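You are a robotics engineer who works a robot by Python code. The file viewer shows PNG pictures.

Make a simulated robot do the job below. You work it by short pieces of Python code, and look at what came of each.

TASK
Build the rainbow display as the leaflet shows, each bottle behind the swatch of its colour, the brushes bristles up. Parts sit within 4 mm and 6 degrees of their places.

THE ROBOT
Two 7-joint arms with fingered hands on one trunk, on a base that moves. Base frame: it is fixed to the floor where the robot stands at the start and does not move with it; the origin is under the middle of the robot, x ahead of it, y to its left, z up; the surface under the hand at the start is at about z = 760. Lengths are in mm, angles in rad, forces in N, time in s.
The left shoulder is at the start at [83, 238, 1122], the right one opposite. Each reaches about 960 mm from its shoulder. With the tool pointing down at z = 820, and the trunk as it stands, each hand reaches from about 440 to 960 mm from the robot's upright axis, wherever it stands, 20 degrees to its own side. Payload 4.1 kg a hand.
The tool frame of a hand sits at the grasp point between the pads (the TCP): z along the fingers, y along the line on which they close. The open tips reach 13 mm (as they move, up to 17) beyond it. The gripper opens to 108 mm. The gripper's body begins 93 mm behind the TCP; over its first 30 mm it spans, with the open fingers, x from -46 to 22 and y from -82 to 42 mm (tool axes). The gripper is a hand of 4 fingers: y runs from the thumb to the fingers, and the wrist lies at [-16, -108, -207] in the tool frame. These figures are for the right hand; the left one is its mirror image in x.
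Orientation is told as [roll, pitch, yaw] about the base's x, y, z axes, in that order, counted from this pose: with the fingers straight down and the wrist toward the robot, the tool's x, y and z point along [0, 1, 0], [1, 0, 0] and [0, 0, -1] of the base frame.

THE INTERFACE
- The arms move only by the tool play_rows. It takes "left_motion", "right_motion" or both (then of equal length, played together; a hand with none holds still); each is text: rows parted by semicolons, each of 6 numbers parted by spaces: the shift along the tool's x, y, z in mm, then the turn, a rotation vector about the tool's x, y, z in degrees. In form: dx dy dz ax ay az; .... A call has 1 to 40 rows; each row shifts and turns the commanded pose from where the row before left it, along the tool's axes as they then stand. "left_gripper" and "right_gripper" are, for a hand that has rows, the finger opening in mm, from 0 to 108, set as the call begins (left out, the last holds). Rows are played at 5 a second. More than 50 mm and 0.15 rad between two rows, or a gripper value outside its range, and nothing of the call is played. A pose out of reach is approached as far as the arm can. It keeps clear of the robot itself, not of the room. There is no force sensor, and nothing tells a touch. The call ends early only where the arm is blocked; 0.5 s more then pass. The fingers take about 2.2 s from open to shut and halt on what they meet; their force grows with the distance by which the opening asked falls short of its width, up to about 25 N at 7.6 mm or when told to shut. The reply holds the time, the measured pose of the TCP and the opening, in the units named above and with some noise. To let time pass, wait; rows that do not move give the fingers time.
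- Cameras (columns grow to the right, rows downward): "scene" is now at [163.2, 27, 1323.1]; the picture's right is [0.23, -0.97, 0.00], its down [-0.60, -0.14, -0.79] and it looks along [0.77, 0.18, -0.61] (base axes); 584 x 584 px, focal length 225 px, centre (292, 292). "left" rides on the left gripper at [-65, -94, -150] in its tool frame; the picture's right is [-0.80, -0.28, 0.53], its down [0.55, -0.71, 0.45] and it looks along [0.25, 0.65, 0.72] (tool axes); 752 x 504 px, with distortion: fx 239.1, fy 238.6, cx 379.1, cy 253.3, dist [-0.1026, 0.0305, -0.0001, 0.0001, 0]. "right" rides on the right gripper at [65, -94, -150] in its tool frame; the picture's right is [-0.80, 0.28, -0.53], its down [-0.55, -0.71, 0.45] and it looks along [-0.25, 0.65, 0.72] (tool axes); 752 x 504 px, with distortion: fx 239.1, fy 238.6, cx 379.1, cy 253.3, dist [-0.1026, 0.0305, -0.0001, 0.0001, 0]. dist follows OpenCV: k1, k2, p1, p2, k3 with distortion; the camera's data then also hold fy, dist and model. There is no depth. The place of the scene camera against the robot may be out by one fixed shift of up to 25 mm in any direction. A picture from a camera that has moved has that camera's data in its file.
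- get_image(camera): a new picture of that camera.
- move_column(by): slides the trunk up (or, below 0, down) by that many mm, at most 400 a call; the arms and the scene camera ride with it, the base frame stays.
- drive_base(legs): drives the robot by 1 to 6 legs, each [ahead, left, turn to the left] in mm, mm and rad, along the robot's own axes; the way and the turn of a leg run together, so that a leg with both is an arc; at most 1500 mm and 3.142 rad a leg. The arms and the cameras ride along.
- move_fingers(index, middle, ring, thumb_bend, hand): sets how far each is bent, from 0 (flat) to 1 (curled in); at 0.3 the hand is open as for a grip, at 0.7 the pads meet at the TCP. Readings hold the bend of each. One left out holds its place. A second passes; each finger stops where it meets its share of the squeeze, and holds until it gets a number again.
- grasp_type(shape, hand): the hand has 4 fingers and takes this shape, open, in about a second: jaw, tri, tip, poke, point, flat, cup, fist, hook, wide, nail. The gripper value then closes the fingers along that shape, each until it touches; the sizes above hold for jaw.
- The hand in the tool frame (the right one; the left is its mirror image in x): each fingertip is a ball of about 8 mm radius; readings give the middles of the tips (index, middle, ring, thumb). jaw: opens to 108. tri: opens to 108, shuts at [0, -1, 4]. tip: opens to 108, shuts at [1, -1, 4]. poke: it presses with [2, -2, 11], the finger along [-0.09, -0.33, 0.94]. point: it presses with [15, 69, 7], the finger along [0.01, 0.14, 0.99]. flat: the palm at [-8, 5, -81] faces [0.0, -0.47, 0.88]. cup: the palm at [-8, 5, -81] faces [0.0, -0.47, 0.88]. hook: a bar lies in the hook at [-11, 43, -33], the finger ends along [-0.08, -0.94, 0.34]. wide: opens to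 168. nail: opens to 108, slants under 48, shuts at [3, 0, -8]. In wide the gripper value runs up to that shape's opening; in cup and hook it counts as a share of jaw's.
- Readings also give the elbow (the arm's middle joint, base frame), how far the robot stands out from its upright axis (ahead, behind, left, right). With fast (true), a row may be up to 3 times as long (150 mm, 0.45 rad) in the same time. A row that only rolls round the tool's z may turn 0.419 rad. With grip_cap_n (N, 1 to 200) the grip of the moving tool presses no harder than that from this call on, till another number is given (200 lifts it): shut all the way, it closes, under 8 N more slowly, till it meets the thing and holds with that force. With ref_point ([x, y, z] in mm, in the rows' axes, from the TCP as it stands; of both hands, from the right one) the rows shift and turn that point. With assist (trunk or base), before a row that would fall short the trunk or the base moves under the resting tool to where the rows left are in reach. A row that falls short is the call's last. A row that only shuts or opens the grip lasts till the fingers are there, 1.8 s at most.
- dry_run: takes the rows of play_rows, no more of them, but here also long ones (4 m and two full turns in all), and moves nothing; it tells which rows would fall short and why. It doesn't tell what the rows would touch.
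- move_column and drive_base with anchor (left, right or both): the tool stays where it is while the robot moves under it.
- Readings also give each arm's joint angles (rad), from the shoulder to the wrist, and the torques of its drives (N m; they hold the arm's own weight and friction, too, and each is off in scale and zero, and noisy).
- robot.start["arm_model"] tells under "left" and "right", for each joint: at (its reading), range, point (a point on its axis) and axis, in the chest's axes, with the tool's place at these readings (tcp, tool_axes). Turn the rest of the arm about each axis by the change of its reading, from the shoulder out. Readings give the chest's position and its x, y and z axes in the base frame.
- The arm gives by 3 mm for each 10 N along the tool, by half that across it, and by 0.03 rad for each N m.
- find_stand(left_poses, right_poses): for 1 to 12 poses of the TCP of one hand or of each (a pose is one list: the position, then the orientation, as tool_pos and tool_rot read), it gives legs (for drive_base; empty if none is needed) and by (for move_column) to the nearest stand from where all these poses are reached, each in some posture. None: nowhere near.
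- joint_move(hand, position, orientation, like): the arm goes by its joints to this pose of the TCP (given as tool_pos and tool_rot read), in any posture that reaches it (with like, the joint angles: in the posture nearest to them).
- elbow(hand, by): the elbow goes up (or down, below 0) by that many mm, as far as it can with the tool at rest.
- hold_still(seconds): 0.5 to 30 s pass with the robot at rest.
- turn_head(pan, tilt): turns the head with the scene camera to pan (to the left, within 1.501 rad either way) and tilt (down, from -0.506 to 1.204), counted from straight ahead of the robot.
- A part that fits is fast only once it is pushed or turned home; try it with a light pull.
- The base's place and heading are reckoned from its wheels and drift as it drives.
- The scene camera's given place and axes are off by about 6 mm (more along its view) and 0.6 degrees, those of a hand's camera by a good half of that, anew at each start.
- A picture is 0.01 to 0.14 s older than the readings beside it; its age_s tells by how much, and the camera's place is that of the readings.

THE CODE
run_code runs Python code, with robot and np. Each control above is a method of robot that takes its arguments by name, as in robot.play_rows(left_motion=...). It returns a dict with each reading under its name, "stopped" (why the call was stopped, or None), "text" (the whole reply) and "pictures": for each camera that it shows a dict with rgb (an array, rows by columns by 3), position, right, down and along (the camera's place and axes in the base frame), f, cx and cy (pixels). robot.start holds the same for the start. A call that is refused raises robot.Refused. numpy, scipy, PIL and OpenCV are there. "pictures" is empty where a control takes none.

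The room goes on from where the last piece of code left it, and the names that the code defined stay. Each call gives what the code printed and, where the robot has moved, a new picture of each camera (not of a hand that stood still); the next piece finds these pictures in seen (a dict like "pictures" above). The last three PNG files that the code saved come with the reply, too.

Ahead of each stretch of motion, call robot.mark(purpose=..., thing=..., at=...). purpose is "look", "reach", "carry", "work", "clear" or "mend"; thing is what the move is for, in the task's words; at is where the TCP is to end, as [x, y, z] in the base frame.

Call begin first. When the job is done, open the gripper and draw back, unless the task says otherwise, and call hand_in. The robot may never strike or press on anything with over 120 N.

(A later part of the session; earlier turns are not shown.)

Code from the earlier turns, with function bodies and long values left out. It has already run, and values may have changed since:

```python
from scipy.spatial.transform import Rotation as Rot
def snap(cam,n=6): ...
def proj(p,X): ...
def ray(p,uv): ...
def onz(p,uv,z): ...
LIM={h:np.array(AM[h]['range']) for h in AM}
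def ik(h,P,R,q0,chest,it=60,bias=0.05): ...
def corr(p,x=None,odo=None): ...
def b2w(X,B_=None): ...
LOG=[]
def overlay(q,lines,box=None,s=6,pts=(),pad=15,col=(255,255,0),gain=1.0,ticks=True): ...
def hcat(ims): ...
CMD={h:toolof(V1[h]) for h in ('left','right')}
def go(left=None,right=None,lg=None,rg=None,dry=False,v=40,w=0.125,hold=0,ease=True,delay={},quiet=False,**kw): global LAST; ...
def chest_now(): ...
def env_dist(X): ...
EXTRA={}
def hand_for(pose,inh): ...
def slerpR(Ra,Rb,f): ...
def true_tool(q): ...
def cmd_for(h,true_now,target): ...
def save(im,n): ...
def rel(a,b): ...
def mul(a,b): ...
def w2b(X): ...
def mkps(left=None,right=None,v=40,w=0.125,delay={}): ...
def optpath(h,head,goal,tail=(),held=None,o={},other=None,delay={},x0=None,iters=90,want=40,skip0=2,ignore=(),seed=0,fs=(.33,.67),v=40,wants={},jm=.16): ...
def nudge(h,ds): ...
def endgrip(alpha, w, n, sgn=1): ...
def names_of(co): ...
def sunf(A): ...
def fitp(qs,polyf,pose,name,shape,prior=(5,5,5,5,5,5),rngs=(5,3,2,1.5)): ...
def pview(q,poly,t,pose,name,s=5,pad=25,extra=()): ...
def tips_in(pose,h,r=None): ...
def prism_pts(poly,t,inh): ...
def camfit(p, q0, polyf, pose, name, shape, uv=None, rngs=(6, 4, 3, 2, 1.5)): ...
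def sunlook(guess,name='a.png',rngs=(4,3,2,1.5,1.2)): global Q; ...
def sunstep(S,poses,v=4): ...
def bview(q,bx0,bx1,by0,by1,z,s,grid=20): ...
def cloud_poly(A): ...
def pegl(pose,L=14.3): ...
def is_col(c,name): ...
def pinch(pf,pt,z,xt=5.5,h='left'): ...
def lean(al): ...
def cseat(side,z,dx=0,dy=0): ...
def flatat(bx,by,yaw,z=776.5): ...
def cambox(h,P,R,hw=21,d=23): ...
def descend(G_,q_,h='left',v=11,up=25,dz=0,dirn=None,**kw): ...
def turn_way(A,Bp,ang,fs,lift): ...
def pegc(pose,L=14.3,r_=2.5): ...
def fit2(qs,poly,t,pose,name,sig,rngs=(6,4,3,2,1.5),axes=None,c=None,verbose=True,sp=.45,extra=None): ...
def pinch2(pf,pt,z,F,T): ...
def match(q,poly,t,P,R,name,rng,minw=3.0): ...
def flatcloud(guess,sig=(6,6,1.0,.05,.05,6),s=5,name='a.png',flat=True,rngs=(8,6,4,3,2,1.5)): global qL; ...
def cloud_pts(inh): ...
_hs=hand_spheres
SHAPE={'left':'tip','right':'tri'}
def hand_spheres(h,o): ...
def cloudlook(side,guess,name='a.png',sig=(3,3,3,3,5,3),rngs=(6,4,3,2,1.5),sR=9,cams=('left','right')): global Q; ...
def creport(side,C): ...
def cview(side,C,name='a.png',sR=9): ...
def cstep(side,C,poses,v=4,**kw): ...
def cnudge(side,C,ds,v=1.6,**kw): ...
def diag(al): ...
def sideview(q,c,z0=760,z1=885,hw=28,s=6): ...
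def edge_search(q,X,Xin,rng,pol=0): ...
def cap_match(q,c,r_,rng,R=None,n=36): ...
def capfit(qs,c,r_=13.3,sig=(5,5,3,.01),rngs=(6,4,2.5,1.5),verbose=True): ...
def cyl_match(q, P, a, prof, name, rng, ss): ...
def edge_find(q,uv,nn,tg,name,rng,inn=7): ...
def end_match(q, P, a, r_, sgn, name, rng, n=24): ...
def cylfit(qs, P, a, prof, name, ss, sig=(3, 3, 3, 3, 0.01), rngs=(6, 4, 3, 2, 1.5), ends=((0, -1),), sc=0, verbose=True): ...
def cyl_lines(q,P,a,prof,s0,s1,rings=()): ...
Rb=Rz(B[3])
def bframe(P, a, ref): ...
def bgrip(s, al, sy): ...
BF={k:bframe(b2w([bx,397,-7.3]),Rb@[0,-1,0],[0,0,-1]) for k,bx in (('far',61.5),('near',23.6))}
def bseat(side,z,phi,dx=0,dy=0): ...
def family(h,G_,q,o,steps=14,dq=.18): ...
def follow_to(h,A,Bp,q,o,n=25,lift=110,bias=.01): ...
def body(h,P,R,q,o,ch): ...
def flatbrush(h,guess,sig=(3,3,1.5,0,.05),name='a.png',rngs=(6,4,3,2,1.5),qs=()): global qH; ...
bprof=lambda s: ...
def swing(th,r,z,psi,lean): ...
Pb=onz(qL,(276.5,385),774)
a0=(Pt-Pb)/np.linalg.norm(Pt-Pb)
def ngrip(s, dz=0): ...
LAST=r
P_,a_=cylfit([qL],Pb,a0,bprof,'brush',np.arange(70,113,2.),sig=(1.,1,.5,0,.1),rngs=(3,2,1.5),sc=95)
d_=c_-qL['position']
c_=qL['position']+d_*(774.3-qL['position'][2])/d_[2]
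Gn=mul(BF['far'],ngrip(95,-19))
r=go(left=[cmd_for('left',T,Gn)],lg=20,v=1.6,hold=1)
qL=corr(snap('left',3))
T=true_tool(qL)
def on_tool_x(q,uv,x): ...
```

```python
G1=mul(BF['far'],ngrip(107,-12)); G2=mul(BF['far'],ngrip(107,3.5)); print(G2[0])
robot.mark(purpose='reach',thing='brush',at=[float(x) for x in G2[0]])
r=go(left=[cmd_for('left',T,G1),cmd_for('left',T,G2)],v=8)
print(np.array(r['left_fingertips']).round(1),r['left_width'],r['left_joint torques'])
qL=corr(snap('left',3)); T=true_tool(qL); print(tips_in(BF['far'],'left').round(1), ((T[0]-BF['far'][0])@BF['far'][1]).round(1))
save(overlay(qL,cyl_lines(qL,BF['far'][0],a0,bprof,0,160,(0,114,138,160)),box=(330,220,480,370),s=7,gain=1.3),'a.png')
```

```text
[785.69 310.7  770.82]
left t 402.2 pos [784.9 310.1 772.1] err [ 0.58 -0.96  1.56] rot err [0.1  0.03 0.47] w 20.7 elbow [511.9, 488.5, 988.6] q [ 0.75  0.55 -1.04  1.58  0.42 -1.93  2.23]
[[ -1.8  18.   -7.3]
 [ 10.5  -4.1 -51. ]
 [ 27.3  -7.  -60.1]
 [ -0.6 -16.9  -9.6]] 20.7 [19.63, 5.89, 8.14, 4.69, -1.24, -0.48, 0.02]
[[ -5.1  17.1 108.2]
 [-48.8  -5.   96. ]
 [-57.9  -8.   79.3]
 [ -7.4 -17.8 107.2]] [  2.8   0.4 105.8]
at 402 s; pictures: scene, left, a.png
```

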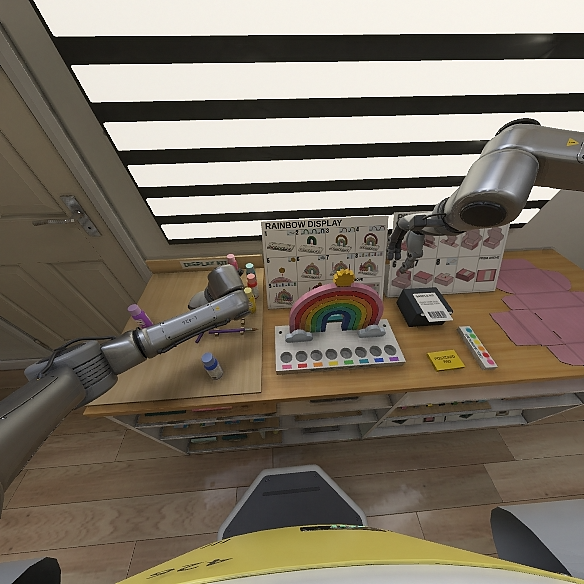

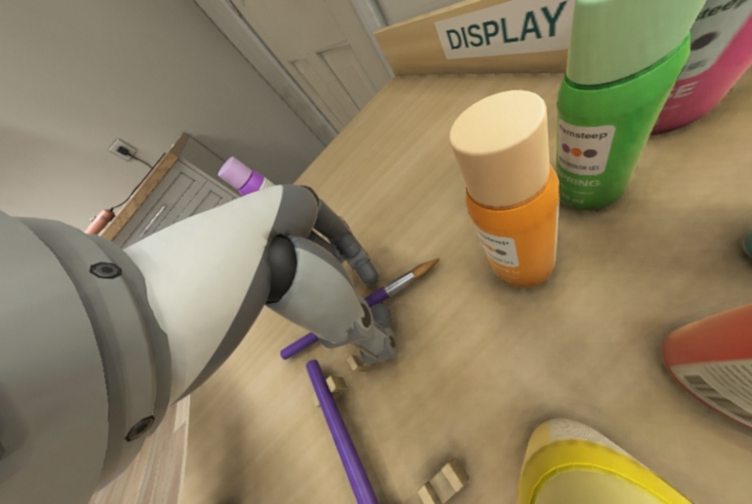

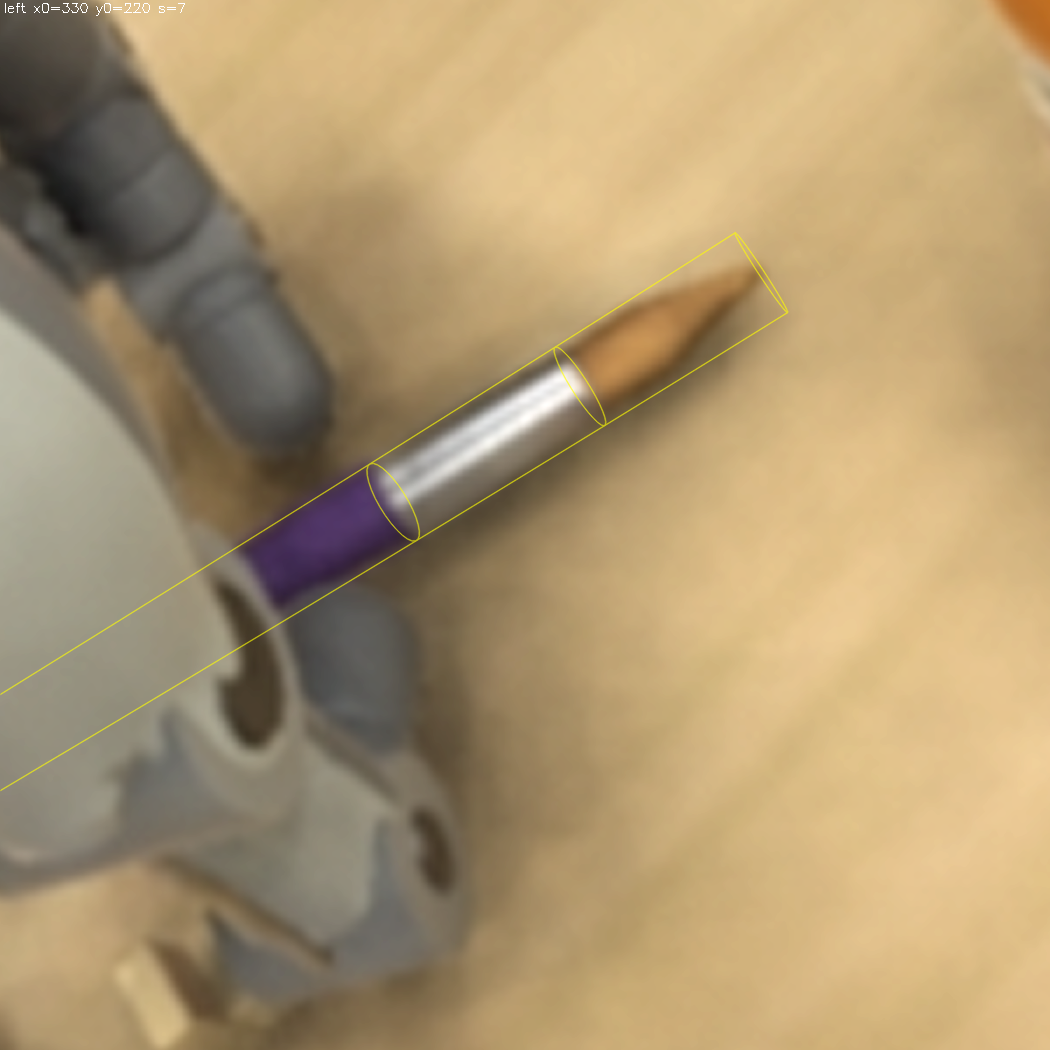

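```python
r=go(left=nudge('left',[(0,0,-3)]),v=3)
print(np.array(r['left_fingertips']).round(1),r['left_width'],r['left_joint torques'])
qL=corr(snap('left',3)); T=true_tool(qL); print(tips_in(BF['far'],'left').round(1), ((T[0]-BF['far'][0])@BF['far'][1]).round(1))
save(overlay(qL,cyl_lines(qL,BF['far'][0],a0,bprof,0,160,(0,114,138,160)),box=(330,220,480,370),s=7,gain=1.3),'a.png')
```

```text
left t 403.3 pos [785.  308.3 770.4] err [ 0.68 -2.76  2.86] rot err [ 0.15 -0.12  0.47] w 19.9 elbow [511.5, 488.2, 990.6] q [ 0.75  0.54 -1.04  1.58  0.41 -1.93  2.23]
[[ -1.8  18.   -7.3]
 [ 10.5  -4.1 -51. ]
 [ 27.3  -7.  -60.1]
 [  0.1 -18.1  -9.1]] 19.9 [19.51, 4.96, 6.6, 4.8, -0.75, -0.2, -0.03]
[[ -3.4  15.5 109. ]
 [-47.   -6.7  96.8]
 [-56.1  -9.7  80. ]
 [ -5.1 -20.6 107.3]] [  4.7  -0.3 106.7]
at 403 s; pictures: scene, a.png
```

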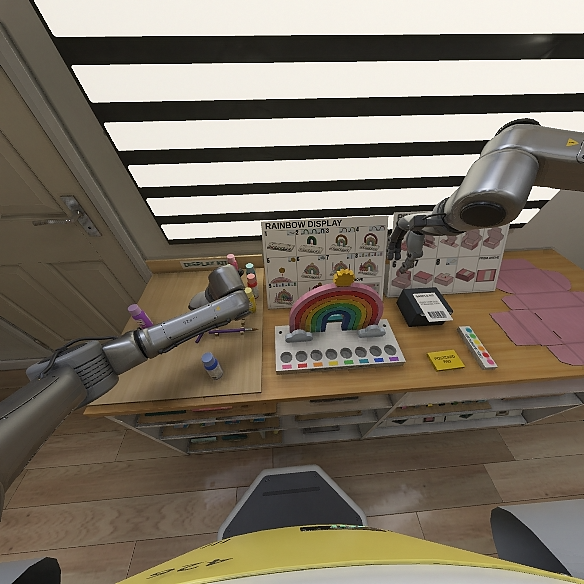

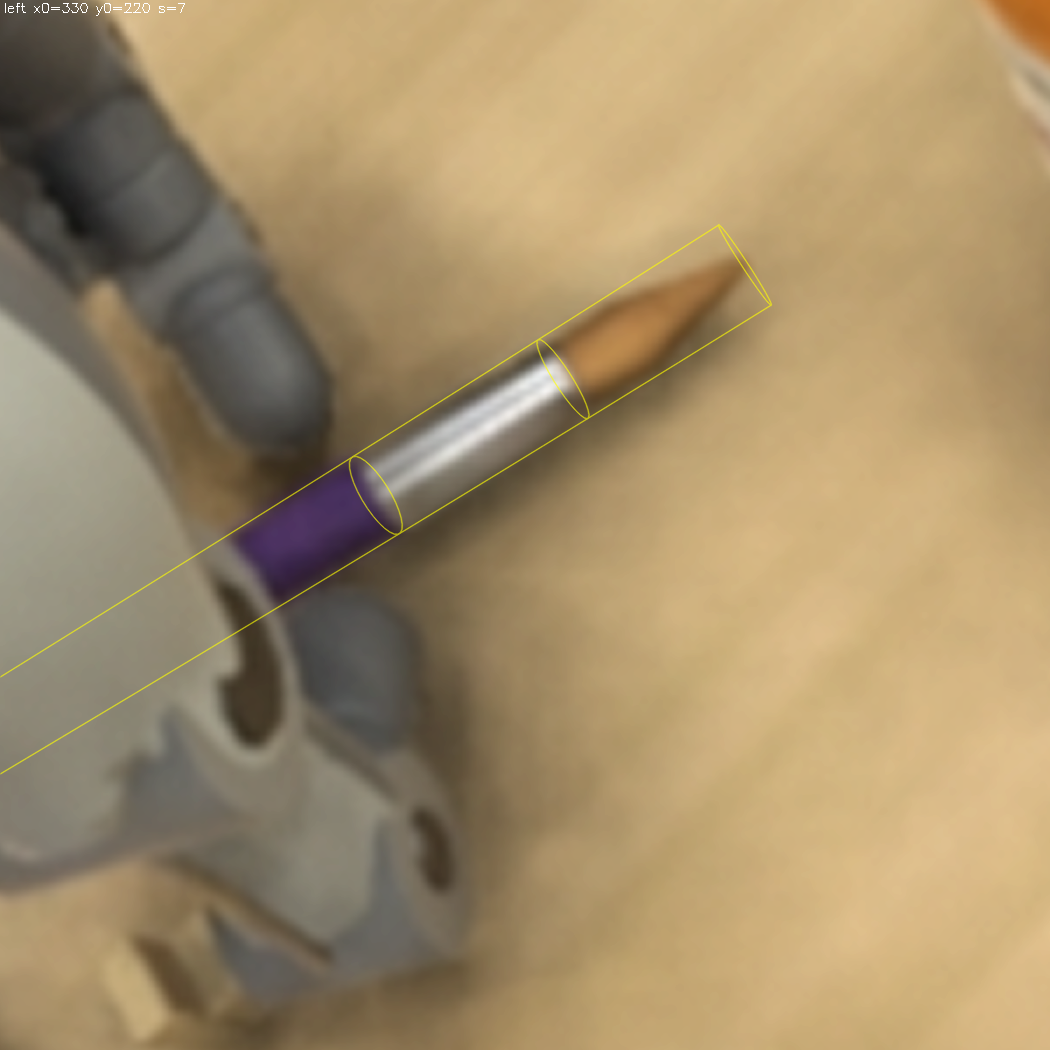

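```python
r=go(left=[],lg=0,hold=5,grip_cap_n=5)
print(np.array(r['left_fingertips']).round(1),r['left_width'],r['left_joint torques'])
qL=corr(snap('left',3)); T=true_tool(qL); print(tips_in(BF['far'],'left').round(1), ((T[0]-BF['far'][0])@BF['far'][1]).round(1))
save(overlay(qL,cyl_lines(qL,BF['far'][0],a0,bprof,0,160,(0,114,138,160)),box=(260,220,480,380),s=6,gain=1.3),'a.png')
```

```text
left t 405.0 pos [785.  308.7 770.1] err [ 0.68 -2.36  2.56] rot err [ 0.25 -0.04  0.36] w 5.4 elbow [513.1, 486.0, 987.6] q [ 0.75  0.55 -1.04  1.58  0.41 -1.92  2.23]
[[ -3.2  12.2  -8.7]
 [  8.9  -3.8 -58.6]
 [ 26.7  -6.2 -68.7]
 [ -2.1  -9.   -9.2]] 5.4 [19.12, 5.02, 7.1, 4.02, -0.9, -0.23, -0.06]
[[ -4.5  10.1 110.3]
 [-54.4  -6.1  98.3]
 [-64.5  -8.6  80.5]
 [ -5.  -11.1 109.3]] [  5.    0.1 106.6]
at 405 s; pictures: scene, left, a.png
```

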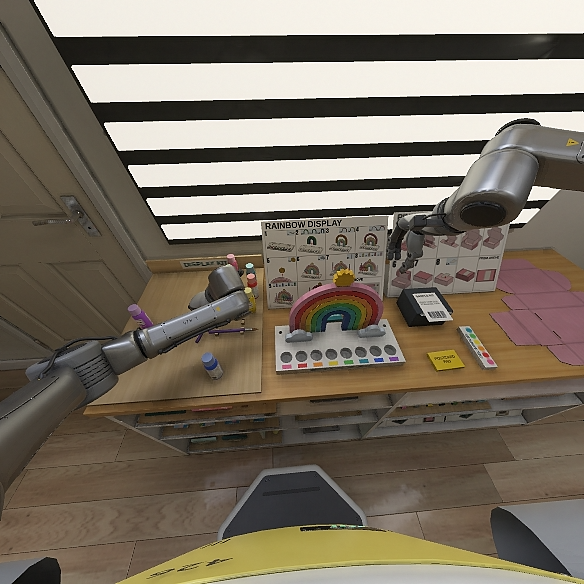

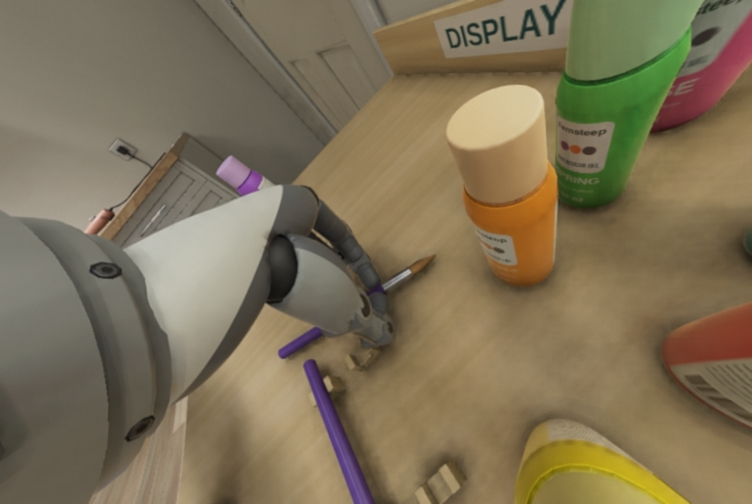

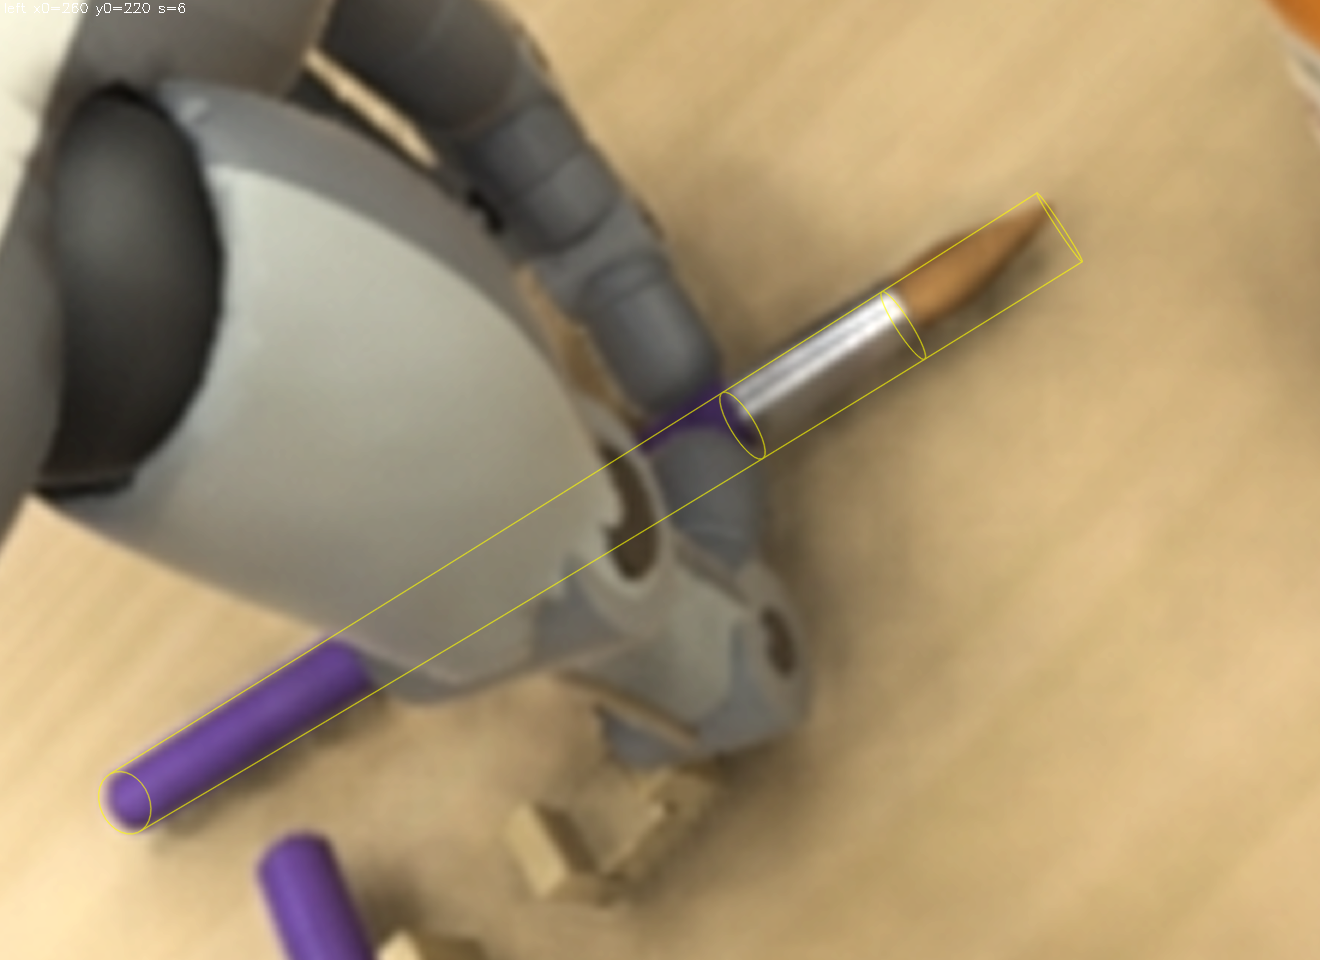

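```python
robot.mark(purpose='carry',thing='brush',at=[float(x) for x in CMD['left'][0]+[0,0,32]])
r=go(left=nudge('left',[(0,0,32)]),v=8)
print(np.array(r['left_fingertips']).round(1),r['left_width'],r['left_joint torques'])
T0=T; qL=corr(snap('left',3)); T=true_tool(qL)
BIH=rel(T0,BF['far']); Bh=mul(T,BIH)
save(overlay(qL,cyl_lines(qL,Bh[0],Bh[1][:,2],bprof,0,160,(0,114,138,160)),box=(260,220,480,400),s=6,gain=1.3),'a.png')
```

```text
left t 406.7 pos [784.9 311.1 798.4] err [ 0.58  0.04 -1.14] rot err [0.17 0.06 0.3 ] w 4.8 elbow [519.4, 493.2, 997.0] q [ 0.77  0.57 -1.02  1.64  0.44 -1.99  2.23]
[[ -2.9  11.4  -8.6]
 [  9.6  -2.1 -61.8]
 [ 27.1  -5.3 -69.7]
 [ -2.1  -9.   -9.2]] 4.8 [21.35, 6.44, 8.2, 4.69, -1.35, -0.46, 0.02]
at 407 s; pictures: scene, left, a.png
```

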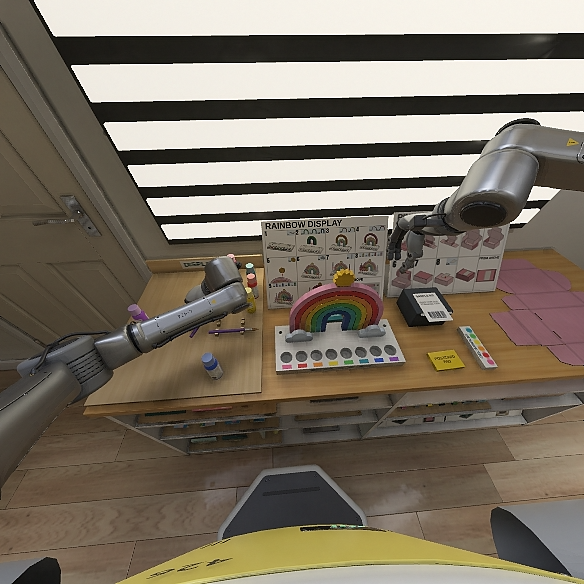

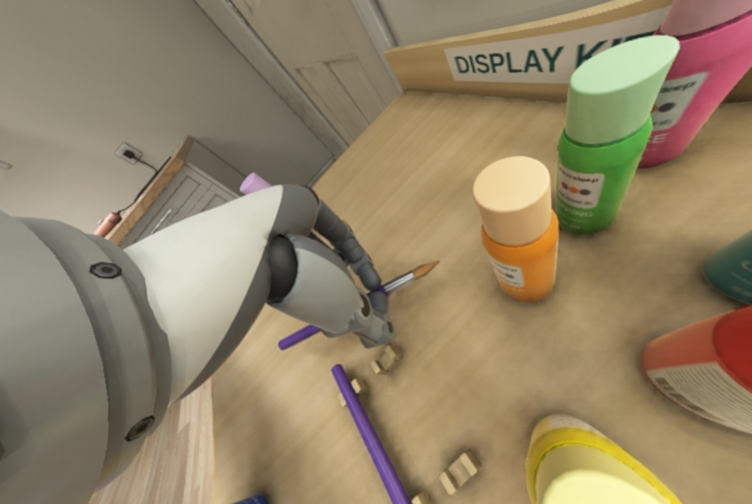

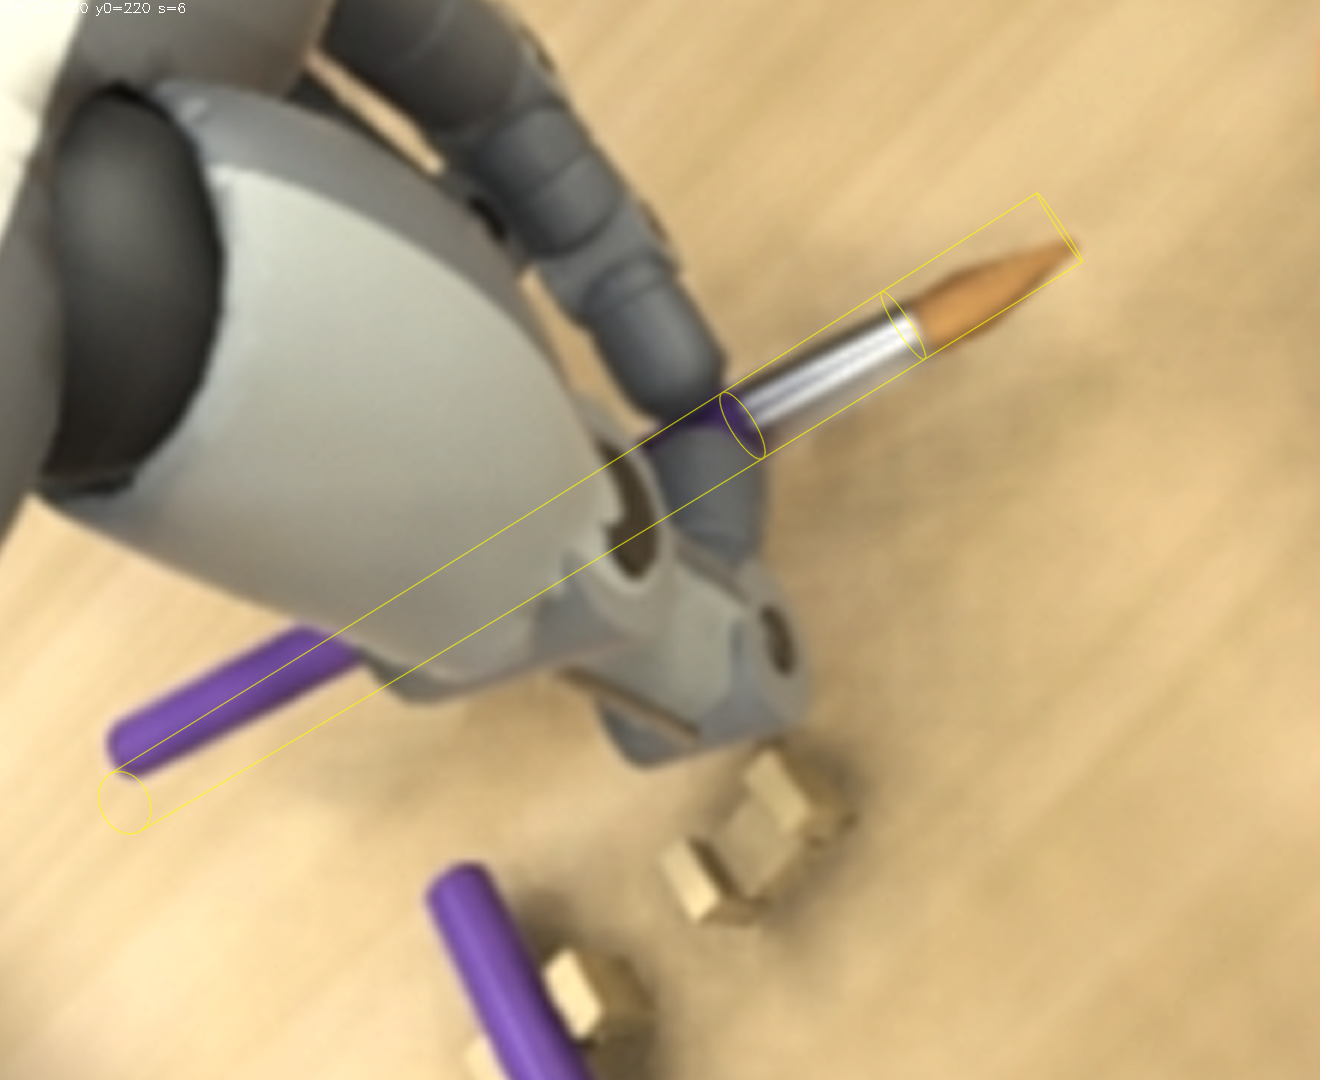

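```python
from scipy.optimize import least_squares
def brushpts(obs,P,a,prior=None,sig=(5,8),L=None):
    # obs: list of (q, s, uv, sigma px); prior: (point, s, sigma) the axis passes near
    e1=np.cross(a,[.3,.5,.8]); e1/=np.linalg.norm(e1); e2=np.cross(a,e1)
    def un(x):
        a2=Rot.from_rotvec(x[3]*e1+x[4]*e2).as_matrix()@a; return P+100*a+x[:3]-100*a2,a2
    def res(x):
        p,a2=un(x); r=[(proj(q,p+s*a2)-np.array(uv))/sg for q,s,uv,sg in obs]+[x[:3]/sig[0],x[3:]/np.radians(sig[1])]
        if prior is not None:
            d=prior[0]-p; r.append((d-a2*(d@a2))/prior[1])
        return np.concatenate(r)
    o=least_squares(res,np.zeros(5)); p,a2=un(o.x); C=np.linalg.inv(o.jac.T@o.jac)
    print('  res',[(proj(q,p+s*a2)-np.array(uv)).round(1).tolist() for q,s,uv,sg in obs],'sd',np.sqrt(np.diag(C))[:3].round(1),np.degrees(np.sqrt(np.diag(C))[3:]).round(1)); return p,a2
qS=corr(snap('scene',4))
P_,a_=brushpts([(qL,0,(281.5,344.5),.7),(qL,160.5,(440,260),.7),(qL,139,(413,274.5),1.)],Bh[0],Bh[1][:,2],sig=(1.5,10))
print(((P_-T[0])@T[1]).round(1),(a_@T[1]).round(3))
P_,a_=cylfit([qL,qS],P_,a_,bprof,'brush',np.arange(4,40,2.),sig=(1.,1,3,0,.3),rngs=(2,1.5),sc=107)
print(((P_-T[0])@T[1]).round(1),(a_@T[1]).round(3))
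save(hcat([overlay(qL,cyl_lines(qL,P_,a_,bprof,0,160,(0,114,138,160)),box=(260,240,460,370),s=5,gain=1.3),overlay(qS,cyl_lines(qS,P_,a_,bprof,0,160,(0,114,138,160)),box=(180,290,250,360),s=8,gain=1.3)]),'a.png')
BIH=rel(T,bframe(P_,a_,T[1][:,2]))
q0=np.array(LAST['left_joint angles'])
for phi in (-65,-55,-45,-35,-25):
    Gs=hand_for(bseat(1,-18,phi),BIH); print(phi,w2b(Gs[0]).round()); follow_to('left',CMD['left'],Gs,q0,10)
```

```text
res [[0.0, 0.1], [-0.1, 0.1], [0.2, 0.1]] sd [0.4 0.8 1.2] [0.4 0.8]
[105.4   8.4  -4.9] [-1.   -0.08 -0.01]
  brush n [44, 36] med 0.10 d [0.  0.2 1.1] [-0.  -0.4] dr -0.08 sd [0.93 0.56 0.49] [0.35 0.55]
[104.4   7.8  -5.3] [-1.   -0.07 -0.  ]
-65 [  2. 163.  87.]
  q [-0.07  0.17 -0.59  1.76 -0.8  -0.12  2.53] margin 0.04 j6min 0.12 ep 0.0 elbow [219. 426. 837.] {'blue': (6, 26), 'table': (23, 27), 'rainbow': (12, 15)}
-55 [  3. 163.  87.]
  q [-0.12  0.09 -0.55  1.72 -1.32 -0.2   2.97] margin 0.03 j6min 0.20 ep 0.0 elbow [199. 397. 835.] {'table': (20, 27), 'rainbow': (11, 15)}
-45 [  4. 164.  87.]
  q [-0.15  0.   -0.55  1.7  -1.52 -0.36  2.98] margin 0.02 j6min 0.36 ep 4.6 elbow [183. 367. 836.] {'table': (24, 27), 'rainbow': (10, 15)}
-35 [  4. 165.  87.]
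  q [-0.09  0.03 -0.69  1.66 -1.53 -0.7   2.98] margin 0.02 j6min 0.70 ep 6.9 elbow [205. 371. 834.] {'table': (27, 27), 'rainbow': (10, 15)}
-25 [  5. 166.  87.]
  q [-0.03  0.   -0.77  1.59 -1.54 -0.97  2.98] margin 0.02 j6min 0.97 ep 7.9 elbow [224. 356. 835.] {'table': (28, 27), 'rainbow': (7, 16)}
at 407 s; pictures: a.png
```

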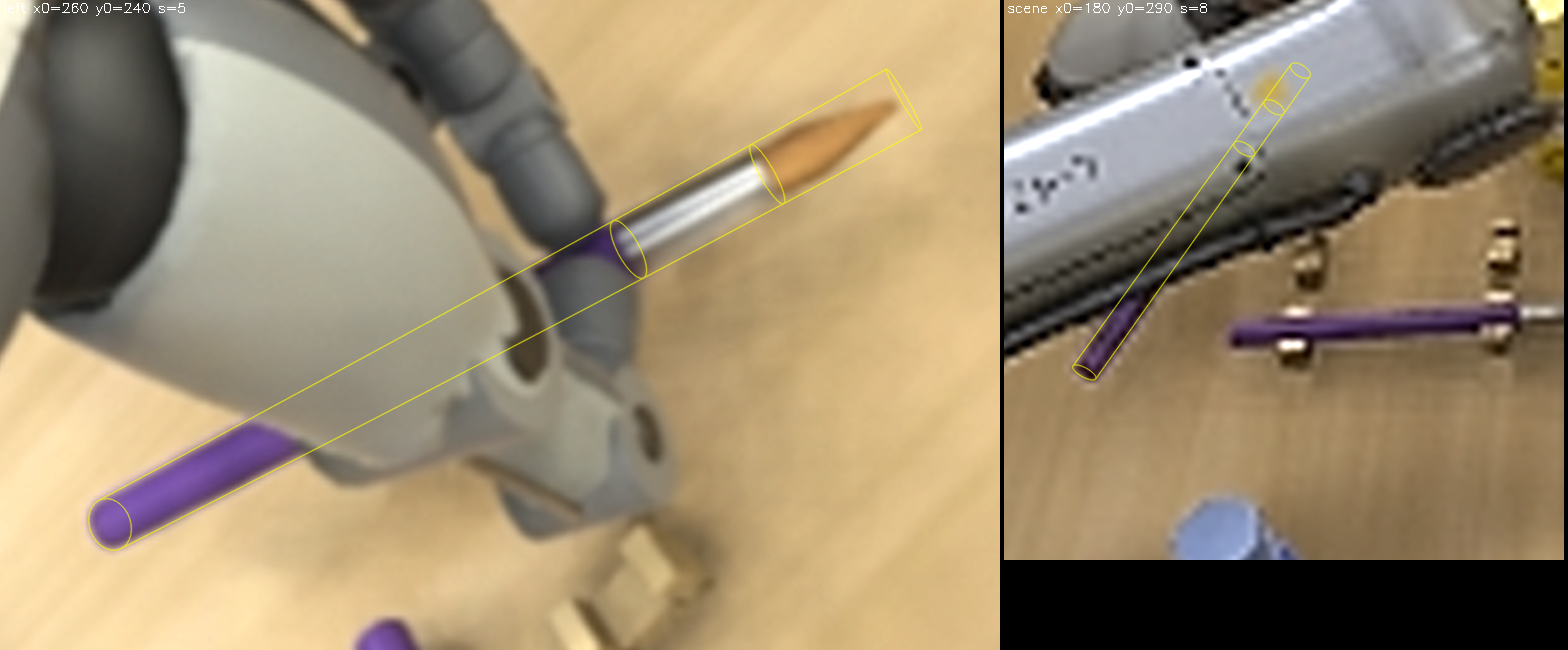

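```python
for phi in (-58,-45):
    Gs=hand_for(bseat(1,-10,phi),BIH); print('phi',phi)
    family('left',Gs,np.array([-0.07,0.17,-0.59,1.76,-0.8,-0.12,2.53]),10,steps=16,dq=.25)
    print(' other branch'); family('left',Gs,np.array([0.2,0.6,-0.9,1.76,1.0,0.5,0.8]),10,steps=12,dq=.25)
```

```text
phi -58
   -16 [-0.05  0.2  -0.63  1.75 -1.22 -0.27  2.98] elbow [226. 435. 839.] {'table': 26}
   -14 [-0.05  0.2  -0.63  1.75 -1.22 -0.27  2.98] elbow [226. 435. 839.] {'table': 26}
   -12 [-0.05  0.2  -0.63  1.75 -1.22 -0.27  2.98] elbow [226. 435. 839.] {'table': 26}
   -10 [-0.05  0.2  -0.63  1.75 -1.22 -0.27  2.98] elbow [226. 435. 839.] {'table': 26}
   -8 [-0.05  0.2  -0.63  1.75 -1.22 -0.27  2.98] elbow [226. 435. 839.] {'table': 26}
   -6 [-0.05  0.2  -0.63  1.75 -1.22 -0.27  2.98] elbow [226. 435. 839.] {'table': 26}
   -4 [-0.05  0.2  -0.63  1.75 -1.22 -0.27  2.98] elbow [226. 435. 839.] {'table': 26}
   -2 [-0.08  0.15 -0.59  1.75 -1.16 -0.22  2.87] elbow [213. 417. 836.] {'table': 27}
   1 [-0.15  0.01 -0.54  1.8  -0.73 -0.18  2.29] elbow [182. 367. 836.] {'blue': 28}
   3 [-0.18 -0.06 -0.52  1.85 -0.42 -0.2   1.91] elbow [170. 344. 838.] {'blue': 22}
   5 [-0.21 -0.13 -0.48  1.91 -0.11 -0.26  1.54] elbow [159. 320. 843.] {'blue': 21}
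   7 [-0.24 -0.22 -0.41  1.97  0.18 -0.33  1.17] elbow [149. 288. 850.] {'blue': 23}
   9 [-0.28 -0.35 -0.31  2.02  0.45 -0.46  0.81] elbow [141. 244. 865.] {'blue': 27, 'table': 32}
   11 [-0.28 -0.38 -0.28  2.03  0.5  -0.49  0.74] elbow [140. 234. 870.] {'blue': 28, 'table': 31}
   13 [-0.28 -0.38 -0.28  2.03  0.5  -0.49  0.74] elbow [140. 234. 870.] {'blue': 28, 'table': 31}
   15 [-0.28 -0.38 -0.28  2.03  0.5  -0.49  0.74] elbow [140. 234. 870.] {'blue': 28, 'table': 31}
 other branch
   -12 [-0.06  0.2  -0.63  1.75 -1.22 -0.26  2.98] elbow [225. 434. 839.] {'table': 26}
   -10 [-0.13  0.07 -0.55  1.77 -0.98 -0.18  2.6 ] elbow [194. 389. 835.] {'table': 31}
   -8 [-0.16 -0.01 -0.53  1.81 -0.67 -0.18  2.22] elbow [179. 363. 836.] {'blue': 27}
   -6 [-0.19 -0.07 -0.51  1.86 -0.36 -0.21  1.84] elbow [168. 340. 839.] {'blue': 22}
   -4 [-0.22 -0.14 -0.47  1.93 -0.05 -0.27  1.47] elbow [157. 314. 844.] {'blue': 21}
   -2 [-0.25 -0.24 -0.4   1.98  0.24 -0.35  1.1 ] elbow [147. 281. 853.] {'blue': 24}
   1 [-0.28 -0.38 -0.28  2.03  0.5  -0.49  0.74] elbow [140. 234. 870.] {'blue': 28, 'table': 31}
   3 [-0.28 -0.38 -0.28  2.03  0.5  -0.49  0.74] elbow [140. 234. 870.] {'blue': 28, 'table': 31}
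   5 [-0.28 -0.38 -0.28  2.03  0.5  -0.49  0.74] elbow [140. 234. 870.] {'blue': 28, 'table': 31}
   7 [-0.28 -0.38 -0.28  2.03  0.5  -0.49  0.74] elbow [140. 234. 870.] {'blue': 28, 'table': 31}
   9 [-0.28 -0.38 -0.28  2.03  0.5  -0.49  0.74] elbow [140. 234. 870.] {'blue': 28, 'table': 31}
   11 [-0.28 -0.38 -0.28  2.03  0.5  -0.49  0.74] elbow [140. 234. 870.] {'blue': 28, 'table': 31}
phi -45
 other branch
at 407 s; pictures: none, as the robot has not moved
```

```python
def allpost(h,G_,o,n=60,seed=0,top=6,lim=32):
    rng=np.random.default_rng(seed); ch=chest_now(); out=[]
    for i in range(n):
        q=LIM[h][:,0]+(LIM[h][:,1]-LIM[h][:,0])*rng.uniform(.15,.85,7); q,ep,er=ik(h,*G_,q,ch,150,0.)
        if ep<.5 and er<.01:
            m=np.minimum(q-LIM[h][:,0],LIM[h][:,1]-q).min()
            if not any(np.abs(q-q2).max()<.5 for _,q2 in out): out.append((m,q))
    for m,q in sorted(out,key=lambda t:-t[0])[:top]:
        X,r_=body(h,*G_,q,o,ch); print('   m %.2f'%m,q.round(2),'elbow',X[32].round(),{k:(round((d-r_).min()),int((d-r_).argmin())) for k,d in env_dist(X).items() if (d-r_).min()<lim})
    return out
for phi in (-60,-50,-35,-20):
    print('phi',phi); allpost('left',hand_for(bseat(1,-10,phi),BIH),10)
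```

```text
phi -60
   m 0.46 [-0.13  0.06 -0.3   1.77 -2.23  0.17 -2.4 ] elbow [197. 392. 835.] {'blue': (20, 27), 'table': (31, 27), 'rainbow': (12, 15)}
   m 0.41 [ 0.67  0.7  -1.59  1.78 -1.06 -1.08 -2.59] elbow [477. 545. 985.] {'blue': (18, 28), 'table': (28, 27), 'rainbow': (12, 15)}
   m 0.41 [ 0.57  0.71 -1.25  2.11  2.35  1.01  0.06] elbow [454. 558. 972.] {'blue': (24, 28), 'table': (25, 26), 'rainbow': (12, 15)}
   m 0.38 [-0.1   0.11 -0.57  1.77 -0.95 -0.18  2.63] elbow [205. 406. 835.] {'blue': (29, 26), 'table': (30, 27), 'rainbow': (12, 15)}
   m 0.26 [ 0.12  0.46 -0.66  2.06  2.6   0.52 -0.57] elbow [304. 520. 873.] {'blue': (27, 27), 'table': (31, 26), 'rainbow': (12, 15)}
   m 0.17 [ 1.28  0.5  -2.39  1.82 -0.69 -1.63 -2.1 ] elbow [ 601.  421. 1126.] {'blue': (10, 28), 'rainbow': (12, 15)}
phi -50
   m 0.40 [ 0.5   0.61 -1.2   2.11  2.33  1.19 -0.04] elbow [435. 533. 940.] {'table': (29, 26), 'rainbow': (12, 15)}
   m 0.36 [ 0.72  0.61 -1.68  1.79 -0.94 -1.37 -2.64] elbow [492. 513. 980.] {'blue': (30, 29), 'table': (30, 27), 'rainbow': (12, 15)}
   m 0.29 [-0.21 -0.12 -0.45  1.73 -1.27 -0.14  2.71] elbow [159. 325. 842.] {'rainbow': (12, 15)}
   m 0.25 [ 1.2   0.47 -2.29  1.84 -0.57 -1.76 -2.21] elbow [ 591.  417. 1094.] {'blue': (23, 29), 'rainbow': (12, 15)}
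   m 0.04 [ 0.24  0.47 -1.08  1.76 -1.18 -0.88 -2.97] elbow [342. 507. 879.] {'table': (28, 27), 'rainbow': (12, 15)}
   m 0.02 [-0.26 -0.24 -0.24  1.74 -1.95  0.12 -2.98] elbow [145. 286. 852.] {'table': (28, 27), 'rainbow': (12, 15)}
phi -35
   m 0.44 [ 0.42  0.44 -1.14  2.07  2.21  1.43 -0.16] elbow [405. 482. 898.] {'rainbow': (11, 15)}
   m 0.28 [ 0.76  0.46 -1.75  1.76 -0.78 -1.73 -2.68] elbow [502. 458. 966.] {'blue': (28, 30), 'rainbow': (11, 15)}
   m 0.08 [ 1.67 -0.16 -2.46  1.78 -2.64  1.93  1.43] elbow [ 548.  148. 1194.] {'rainbow': (11, 15)}
   m 0.02 [-0.3  -0.31 -0.34  1.69 -2.02 -0.23 -2.98] elbow [132. 259. 862.] {'rainbow': (11, 15)}
   m 0.02 [-0.35 -0.36 -0.22  1.94  2.84  0.13 -1.61] elbow [118. 242. 871.] {'rainbow': (11, 15)}
   m 0.02 [ 0.33  0.37 -1.23  1.71 -1.13 -1.3  -2.98] elbow [368. 466. 876.] {'rainbow': (11, 15)}
phi -20
   m 0.37 [ 0.37  0.26 -1.11  1.98  2.06  1.63 -0.23] elbow [381. 421. 872.] {'rainbow': (6, 16)}
   m 0.02 [-0.28 -0.38 -0.41  1.58 -2.08 -0.59 -2.97] elbow [139. 230. 871.] {'rainbow': (6, 16)}
   m 0.02 [ 0.76  0.32 -1.71  1.67 -0.67 -1.99 -2.69] elbow [495. 404. 947.] {'blue': (22, 31), 'rainbow': (6, 16)}
   m 0.02 [ 1.62 -0.15 -2.32  1.64 -2.47  1.99  1.32] elbow [ 550.  154. 1182.] {'rainbow': (6, 16)}
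   m 0.02 [-0.33 -0.38 -0.5   1.97  1.61  0.56 -0.51] elbow [125. 228. 875.] {'rainbow': (6, 16)}
at 407 s; pictures: none, as the robot has not moved
```

```python
def hand_spheres(h,o):
    s=_hs(h,o); sg=-1 if h=='left' else 1
    if SHAPE[h] in('tip','nail'):
        s[:5,0]=sg*np.array([1,3,6,9,9]); s[5:10]=s[10:15]; s[5:10,0]=-10*sg
    if SHAPE[h]=='nail' and o<48:
        s[0]=(2*sg,o/2+7,-8,8); s[1]=(3*sg,o/2+24,-22,9); s[15]=(sg,-o/2-7,-9,8); s[16]=(0,-o/2-34,-22,12); s[17]=(0,-o/2*.7-30,-45,14)
    return s
heldB=('left',np.array([BIH[0]+s*BIH[1][:,2] for s in range(0,161,16)]))
PHI=-59
Gh=cmd_for('left',T,hand_for(bseat(1,22,PHI),BIH))
head=[(CMD['left'][0]+[-8,0,45],CMD['left'][1])]
a,b,x=optpath('left',head,Gh,held=heldB,o={'left':8},x0=[-10,0,70,0,-10,10,60,0],iters=70,want=35,skip0=1,wants={'held-table':20,'left-table':25,'held-rainbow':15,'left-rainbow':20},jm=.12)
```

```text
x [-24.0, -50.0, 38.0, 0.0, 3.0, -3.0, 27.0, 1.0] cost 198.2
17 clear: {'left-blue': (39, 14, 22), 'left-rainbow': (32, 16, 15), 'held-orange': (40, 1, 10), 'held-yellow': (44, 3, 10), 'held-table': (42, 16, 0), 'held-base': (22, 16, 0), 'held-rainbow': (29, 16, 2), 'held-cloudL': (28, 16, 0), 'held-brushN': (41, 12, 0), 'held-cloudtopL': (41, 16, 1)} {'left': (0.02, 'j', 6, 'row', 0)} {'left': [0.06, 0.35, -0.78, 1.85, -1.07, -0.46, 2.97]}
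17 rows: every row is in reach
at 407 s; pictures: scene
```

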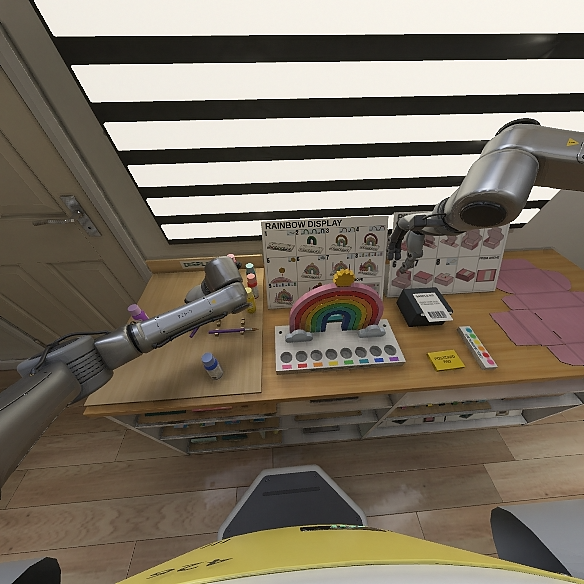

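```python
head=[(CMD['left'][0]+[-10,-8,40],slerpR(CMD['left'][1],Gh[1],.12))]
a,b,x=optpath('left',head,Gh,held=heldB,o={'left':8},x0=[-20,-20,45,0,0,-3,40,0],iters=70,want=40,skip0=1,wants={'held-table':20,'left-table':25,'held-rainbow':15,'left-rainbow':20,'held-base':20,'held-cloudL':25},jm=0)
ps=mkps(**a); q=np.array(LAST['left_joint angles']); ch=chest_now()
for i,(P,R) in enumerate(ps['left']):
    q,ep,er=ik('left',P,R,q,ch,25,.01); X,r_=body('left',P,R,q,8,ch); d=env_dist(X)
    print(i,w2b(P).round(),q.round(2),X[32].round(),'blue',round((d['blue']-r_).min()))
```

```text
x [-2.0, -17.0, 17.0, -1.0, -11.0, -31.0, 19.0, 0.0] cost 26.7
16 clear: {'left-blue': (41, 15, 22), 'left-rainbow': (32, 15, 15), 'held-orange': (36, 1, 10), 'held-yellow': (41, 5, 9), 'held-table': (42, 15, 0), 'held-base': (22, 15, 0), 'held-rainbow': (29, 15, 2), 'held-cloudL': (28, 15, 0), 'held-cloudtopL': (41, 15, 1)} {'left': (0.03, 'j', 7, 'row', 15)} {'left': [0.06, 0.35, -0.78, 1.85, -1.06, -0.46, 2.97]}
16 rows: every row is in reach
0 [ 90. 401.  23.] [ 0.76  0.6  -1.    1.69  0.44 -1.97  2.23] [ 516.  502. 1002.] blue 88
1 [ 86. 396.  42.] [ 0.73  0.64 -0.97  1.81  0.42 -1.94  2.25] [ 507.  520. 1002.] blue 100
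2 [ 79. 385.  58.] [ 0.69  0.67 -0.94  1.92  0.38 -1.89  2.28] [495. 537. 999.] blue 106
3 [ 73. 363.  70.] [ 0.65  0.68 -0.94  2.    0.32 -1.84  2.32] [485. 542. 991.] blue 105
4 [ 66. 336.  80.] [ 0.62  0.67 -0.94  2.07  0.24 -1.79  2.36] [475. 542. 981.] blue 100
5 [ 59. 310.  89.] [ 0.58  0.65 -0.96  2.11  0.15 -1.72  2.4 ] [464. 540. 969.] blue 94
6 [ 51. 286.  97.] [ 0.54  0.64 -0.97  2.15  0.05 -1.64  2.43] [451. 540. 957.] blue 89
7 [ 42. 262. 105.] [ 0.49  0.61 -0.99  2.17 -0.06 -1.56  2.47] [437. 537. 943.] blue 84
8 [ 33. 238. 112.] [ 0.45  0.59 -1.01  2.17 -0.18 -1.46  2.5 ] [420. 532. 929.] blue 79
9 [ 25. 218. 118.] [ 0.39  0.56 -1.02  2.16 -0.3  -1.34  2.54] [402. 529. 916.] blue 74
10 [ 18. 202. 121.] [ 0.34  0.54 -1.02  2.12 -0.43 -1.19  2.6 ] [381. 527. 904.] blue 70
11 [ 13. 188. 124.] [ 0.28  0.52 -1.    2.07 -0.56 -1.03  2.67] [359. 524. 892.] blue 63
12 [  8. 176. 126.] [ 0.21  0.49 -0.97  2.01 -0.71 -0.86  2.76] [334. 518. 880.] blue 56
13 [  4. 168. 127.] [ 0.15  0.44 -0.91  1.93 -0.87 -0.69  2.86] [310. 507. 869.] blue 49
14 [  2. 164. 127.] [ 0.1   0.39 -0.84  1.88 -0.99 -0.55  2.94] [290. 494. 860.] blue 44
15 [  1. 163. 127.] [ 0.06  0.35 -0.78  1.85 -1.06 -0.46  2.97] [273. 481. 853.] blue 41
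at 407 s; pictures: scene
```

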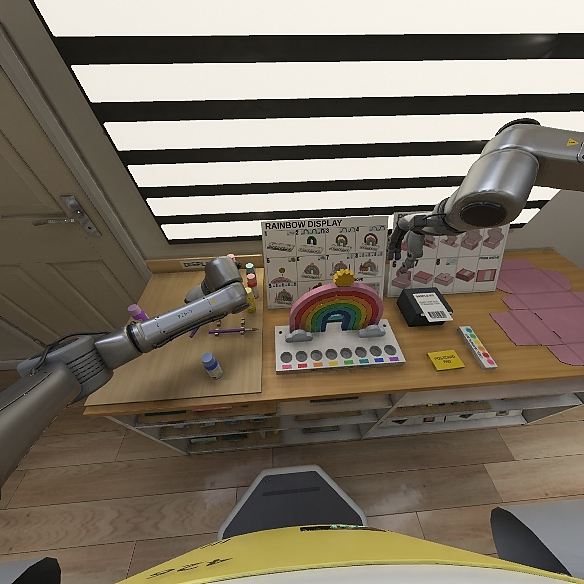

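```python
robot.mark(purpose='carry',thing='brush',at=[float(x) for x in hand_for(bseat(1,-16,PHI),BIH)[0]])
r=go(left=a['left'],v=30,w=.095)
print(np.array(r['left_fingertips']).round(1),r['left_width'],r['left_joint torques'])
qL=corr(snap('left',3)); qR=corr(snap('right',3)); qS=corr(snap('scene',4)); T=true_tool(qL); Bh=mul(T,BIH); print(w2b(Bh[0]).round(1),(Rb.T@Bh[1][:,2]).round(3))
def holeL(side,r_=5.5): th=np.linspace(0,2*np.pi,40); return [np.array([b2w([r_*np.cos(t),side*168+r_*np.sin(t),0]) for t in th])]
save(hcat([overlay(q,cyl_lines(q,Bh[0],Bh[1][:,2],bprof,0,160,(0,114,138,160))+holeL(1),s=s_,gain=1.3,pad=20) for q,s_ in ((qL,3),(qR,4),(qS,7))]),'a.png')
```

```text
left t 411.2 pos [667.1  81.6 915.5] err [ 0.66 -2.66 -0.75] rot err [ 0.17 -0.13  0.12] w 3.0 elbow [223.4, 431.4, 839.7] q [-0.05  0.19 -0.66  1.86 -0.93 -0.34  2.65]
[[ -2.2   9.6  -8. ]
 [  9.6  -2.1 -61.8]
 [ 27.1  -5.3 -69.7]
 [ -0.9  -7.9  -8.8]] 3.0 [7.63, -2.53, 1.68, 9.21, -0.92, 0.67, -0.07]
[ -0.2 168.8  21.9] [-0.01 -0.01  1.  ]
at 411 s; pictures: scene, left, a.png
```

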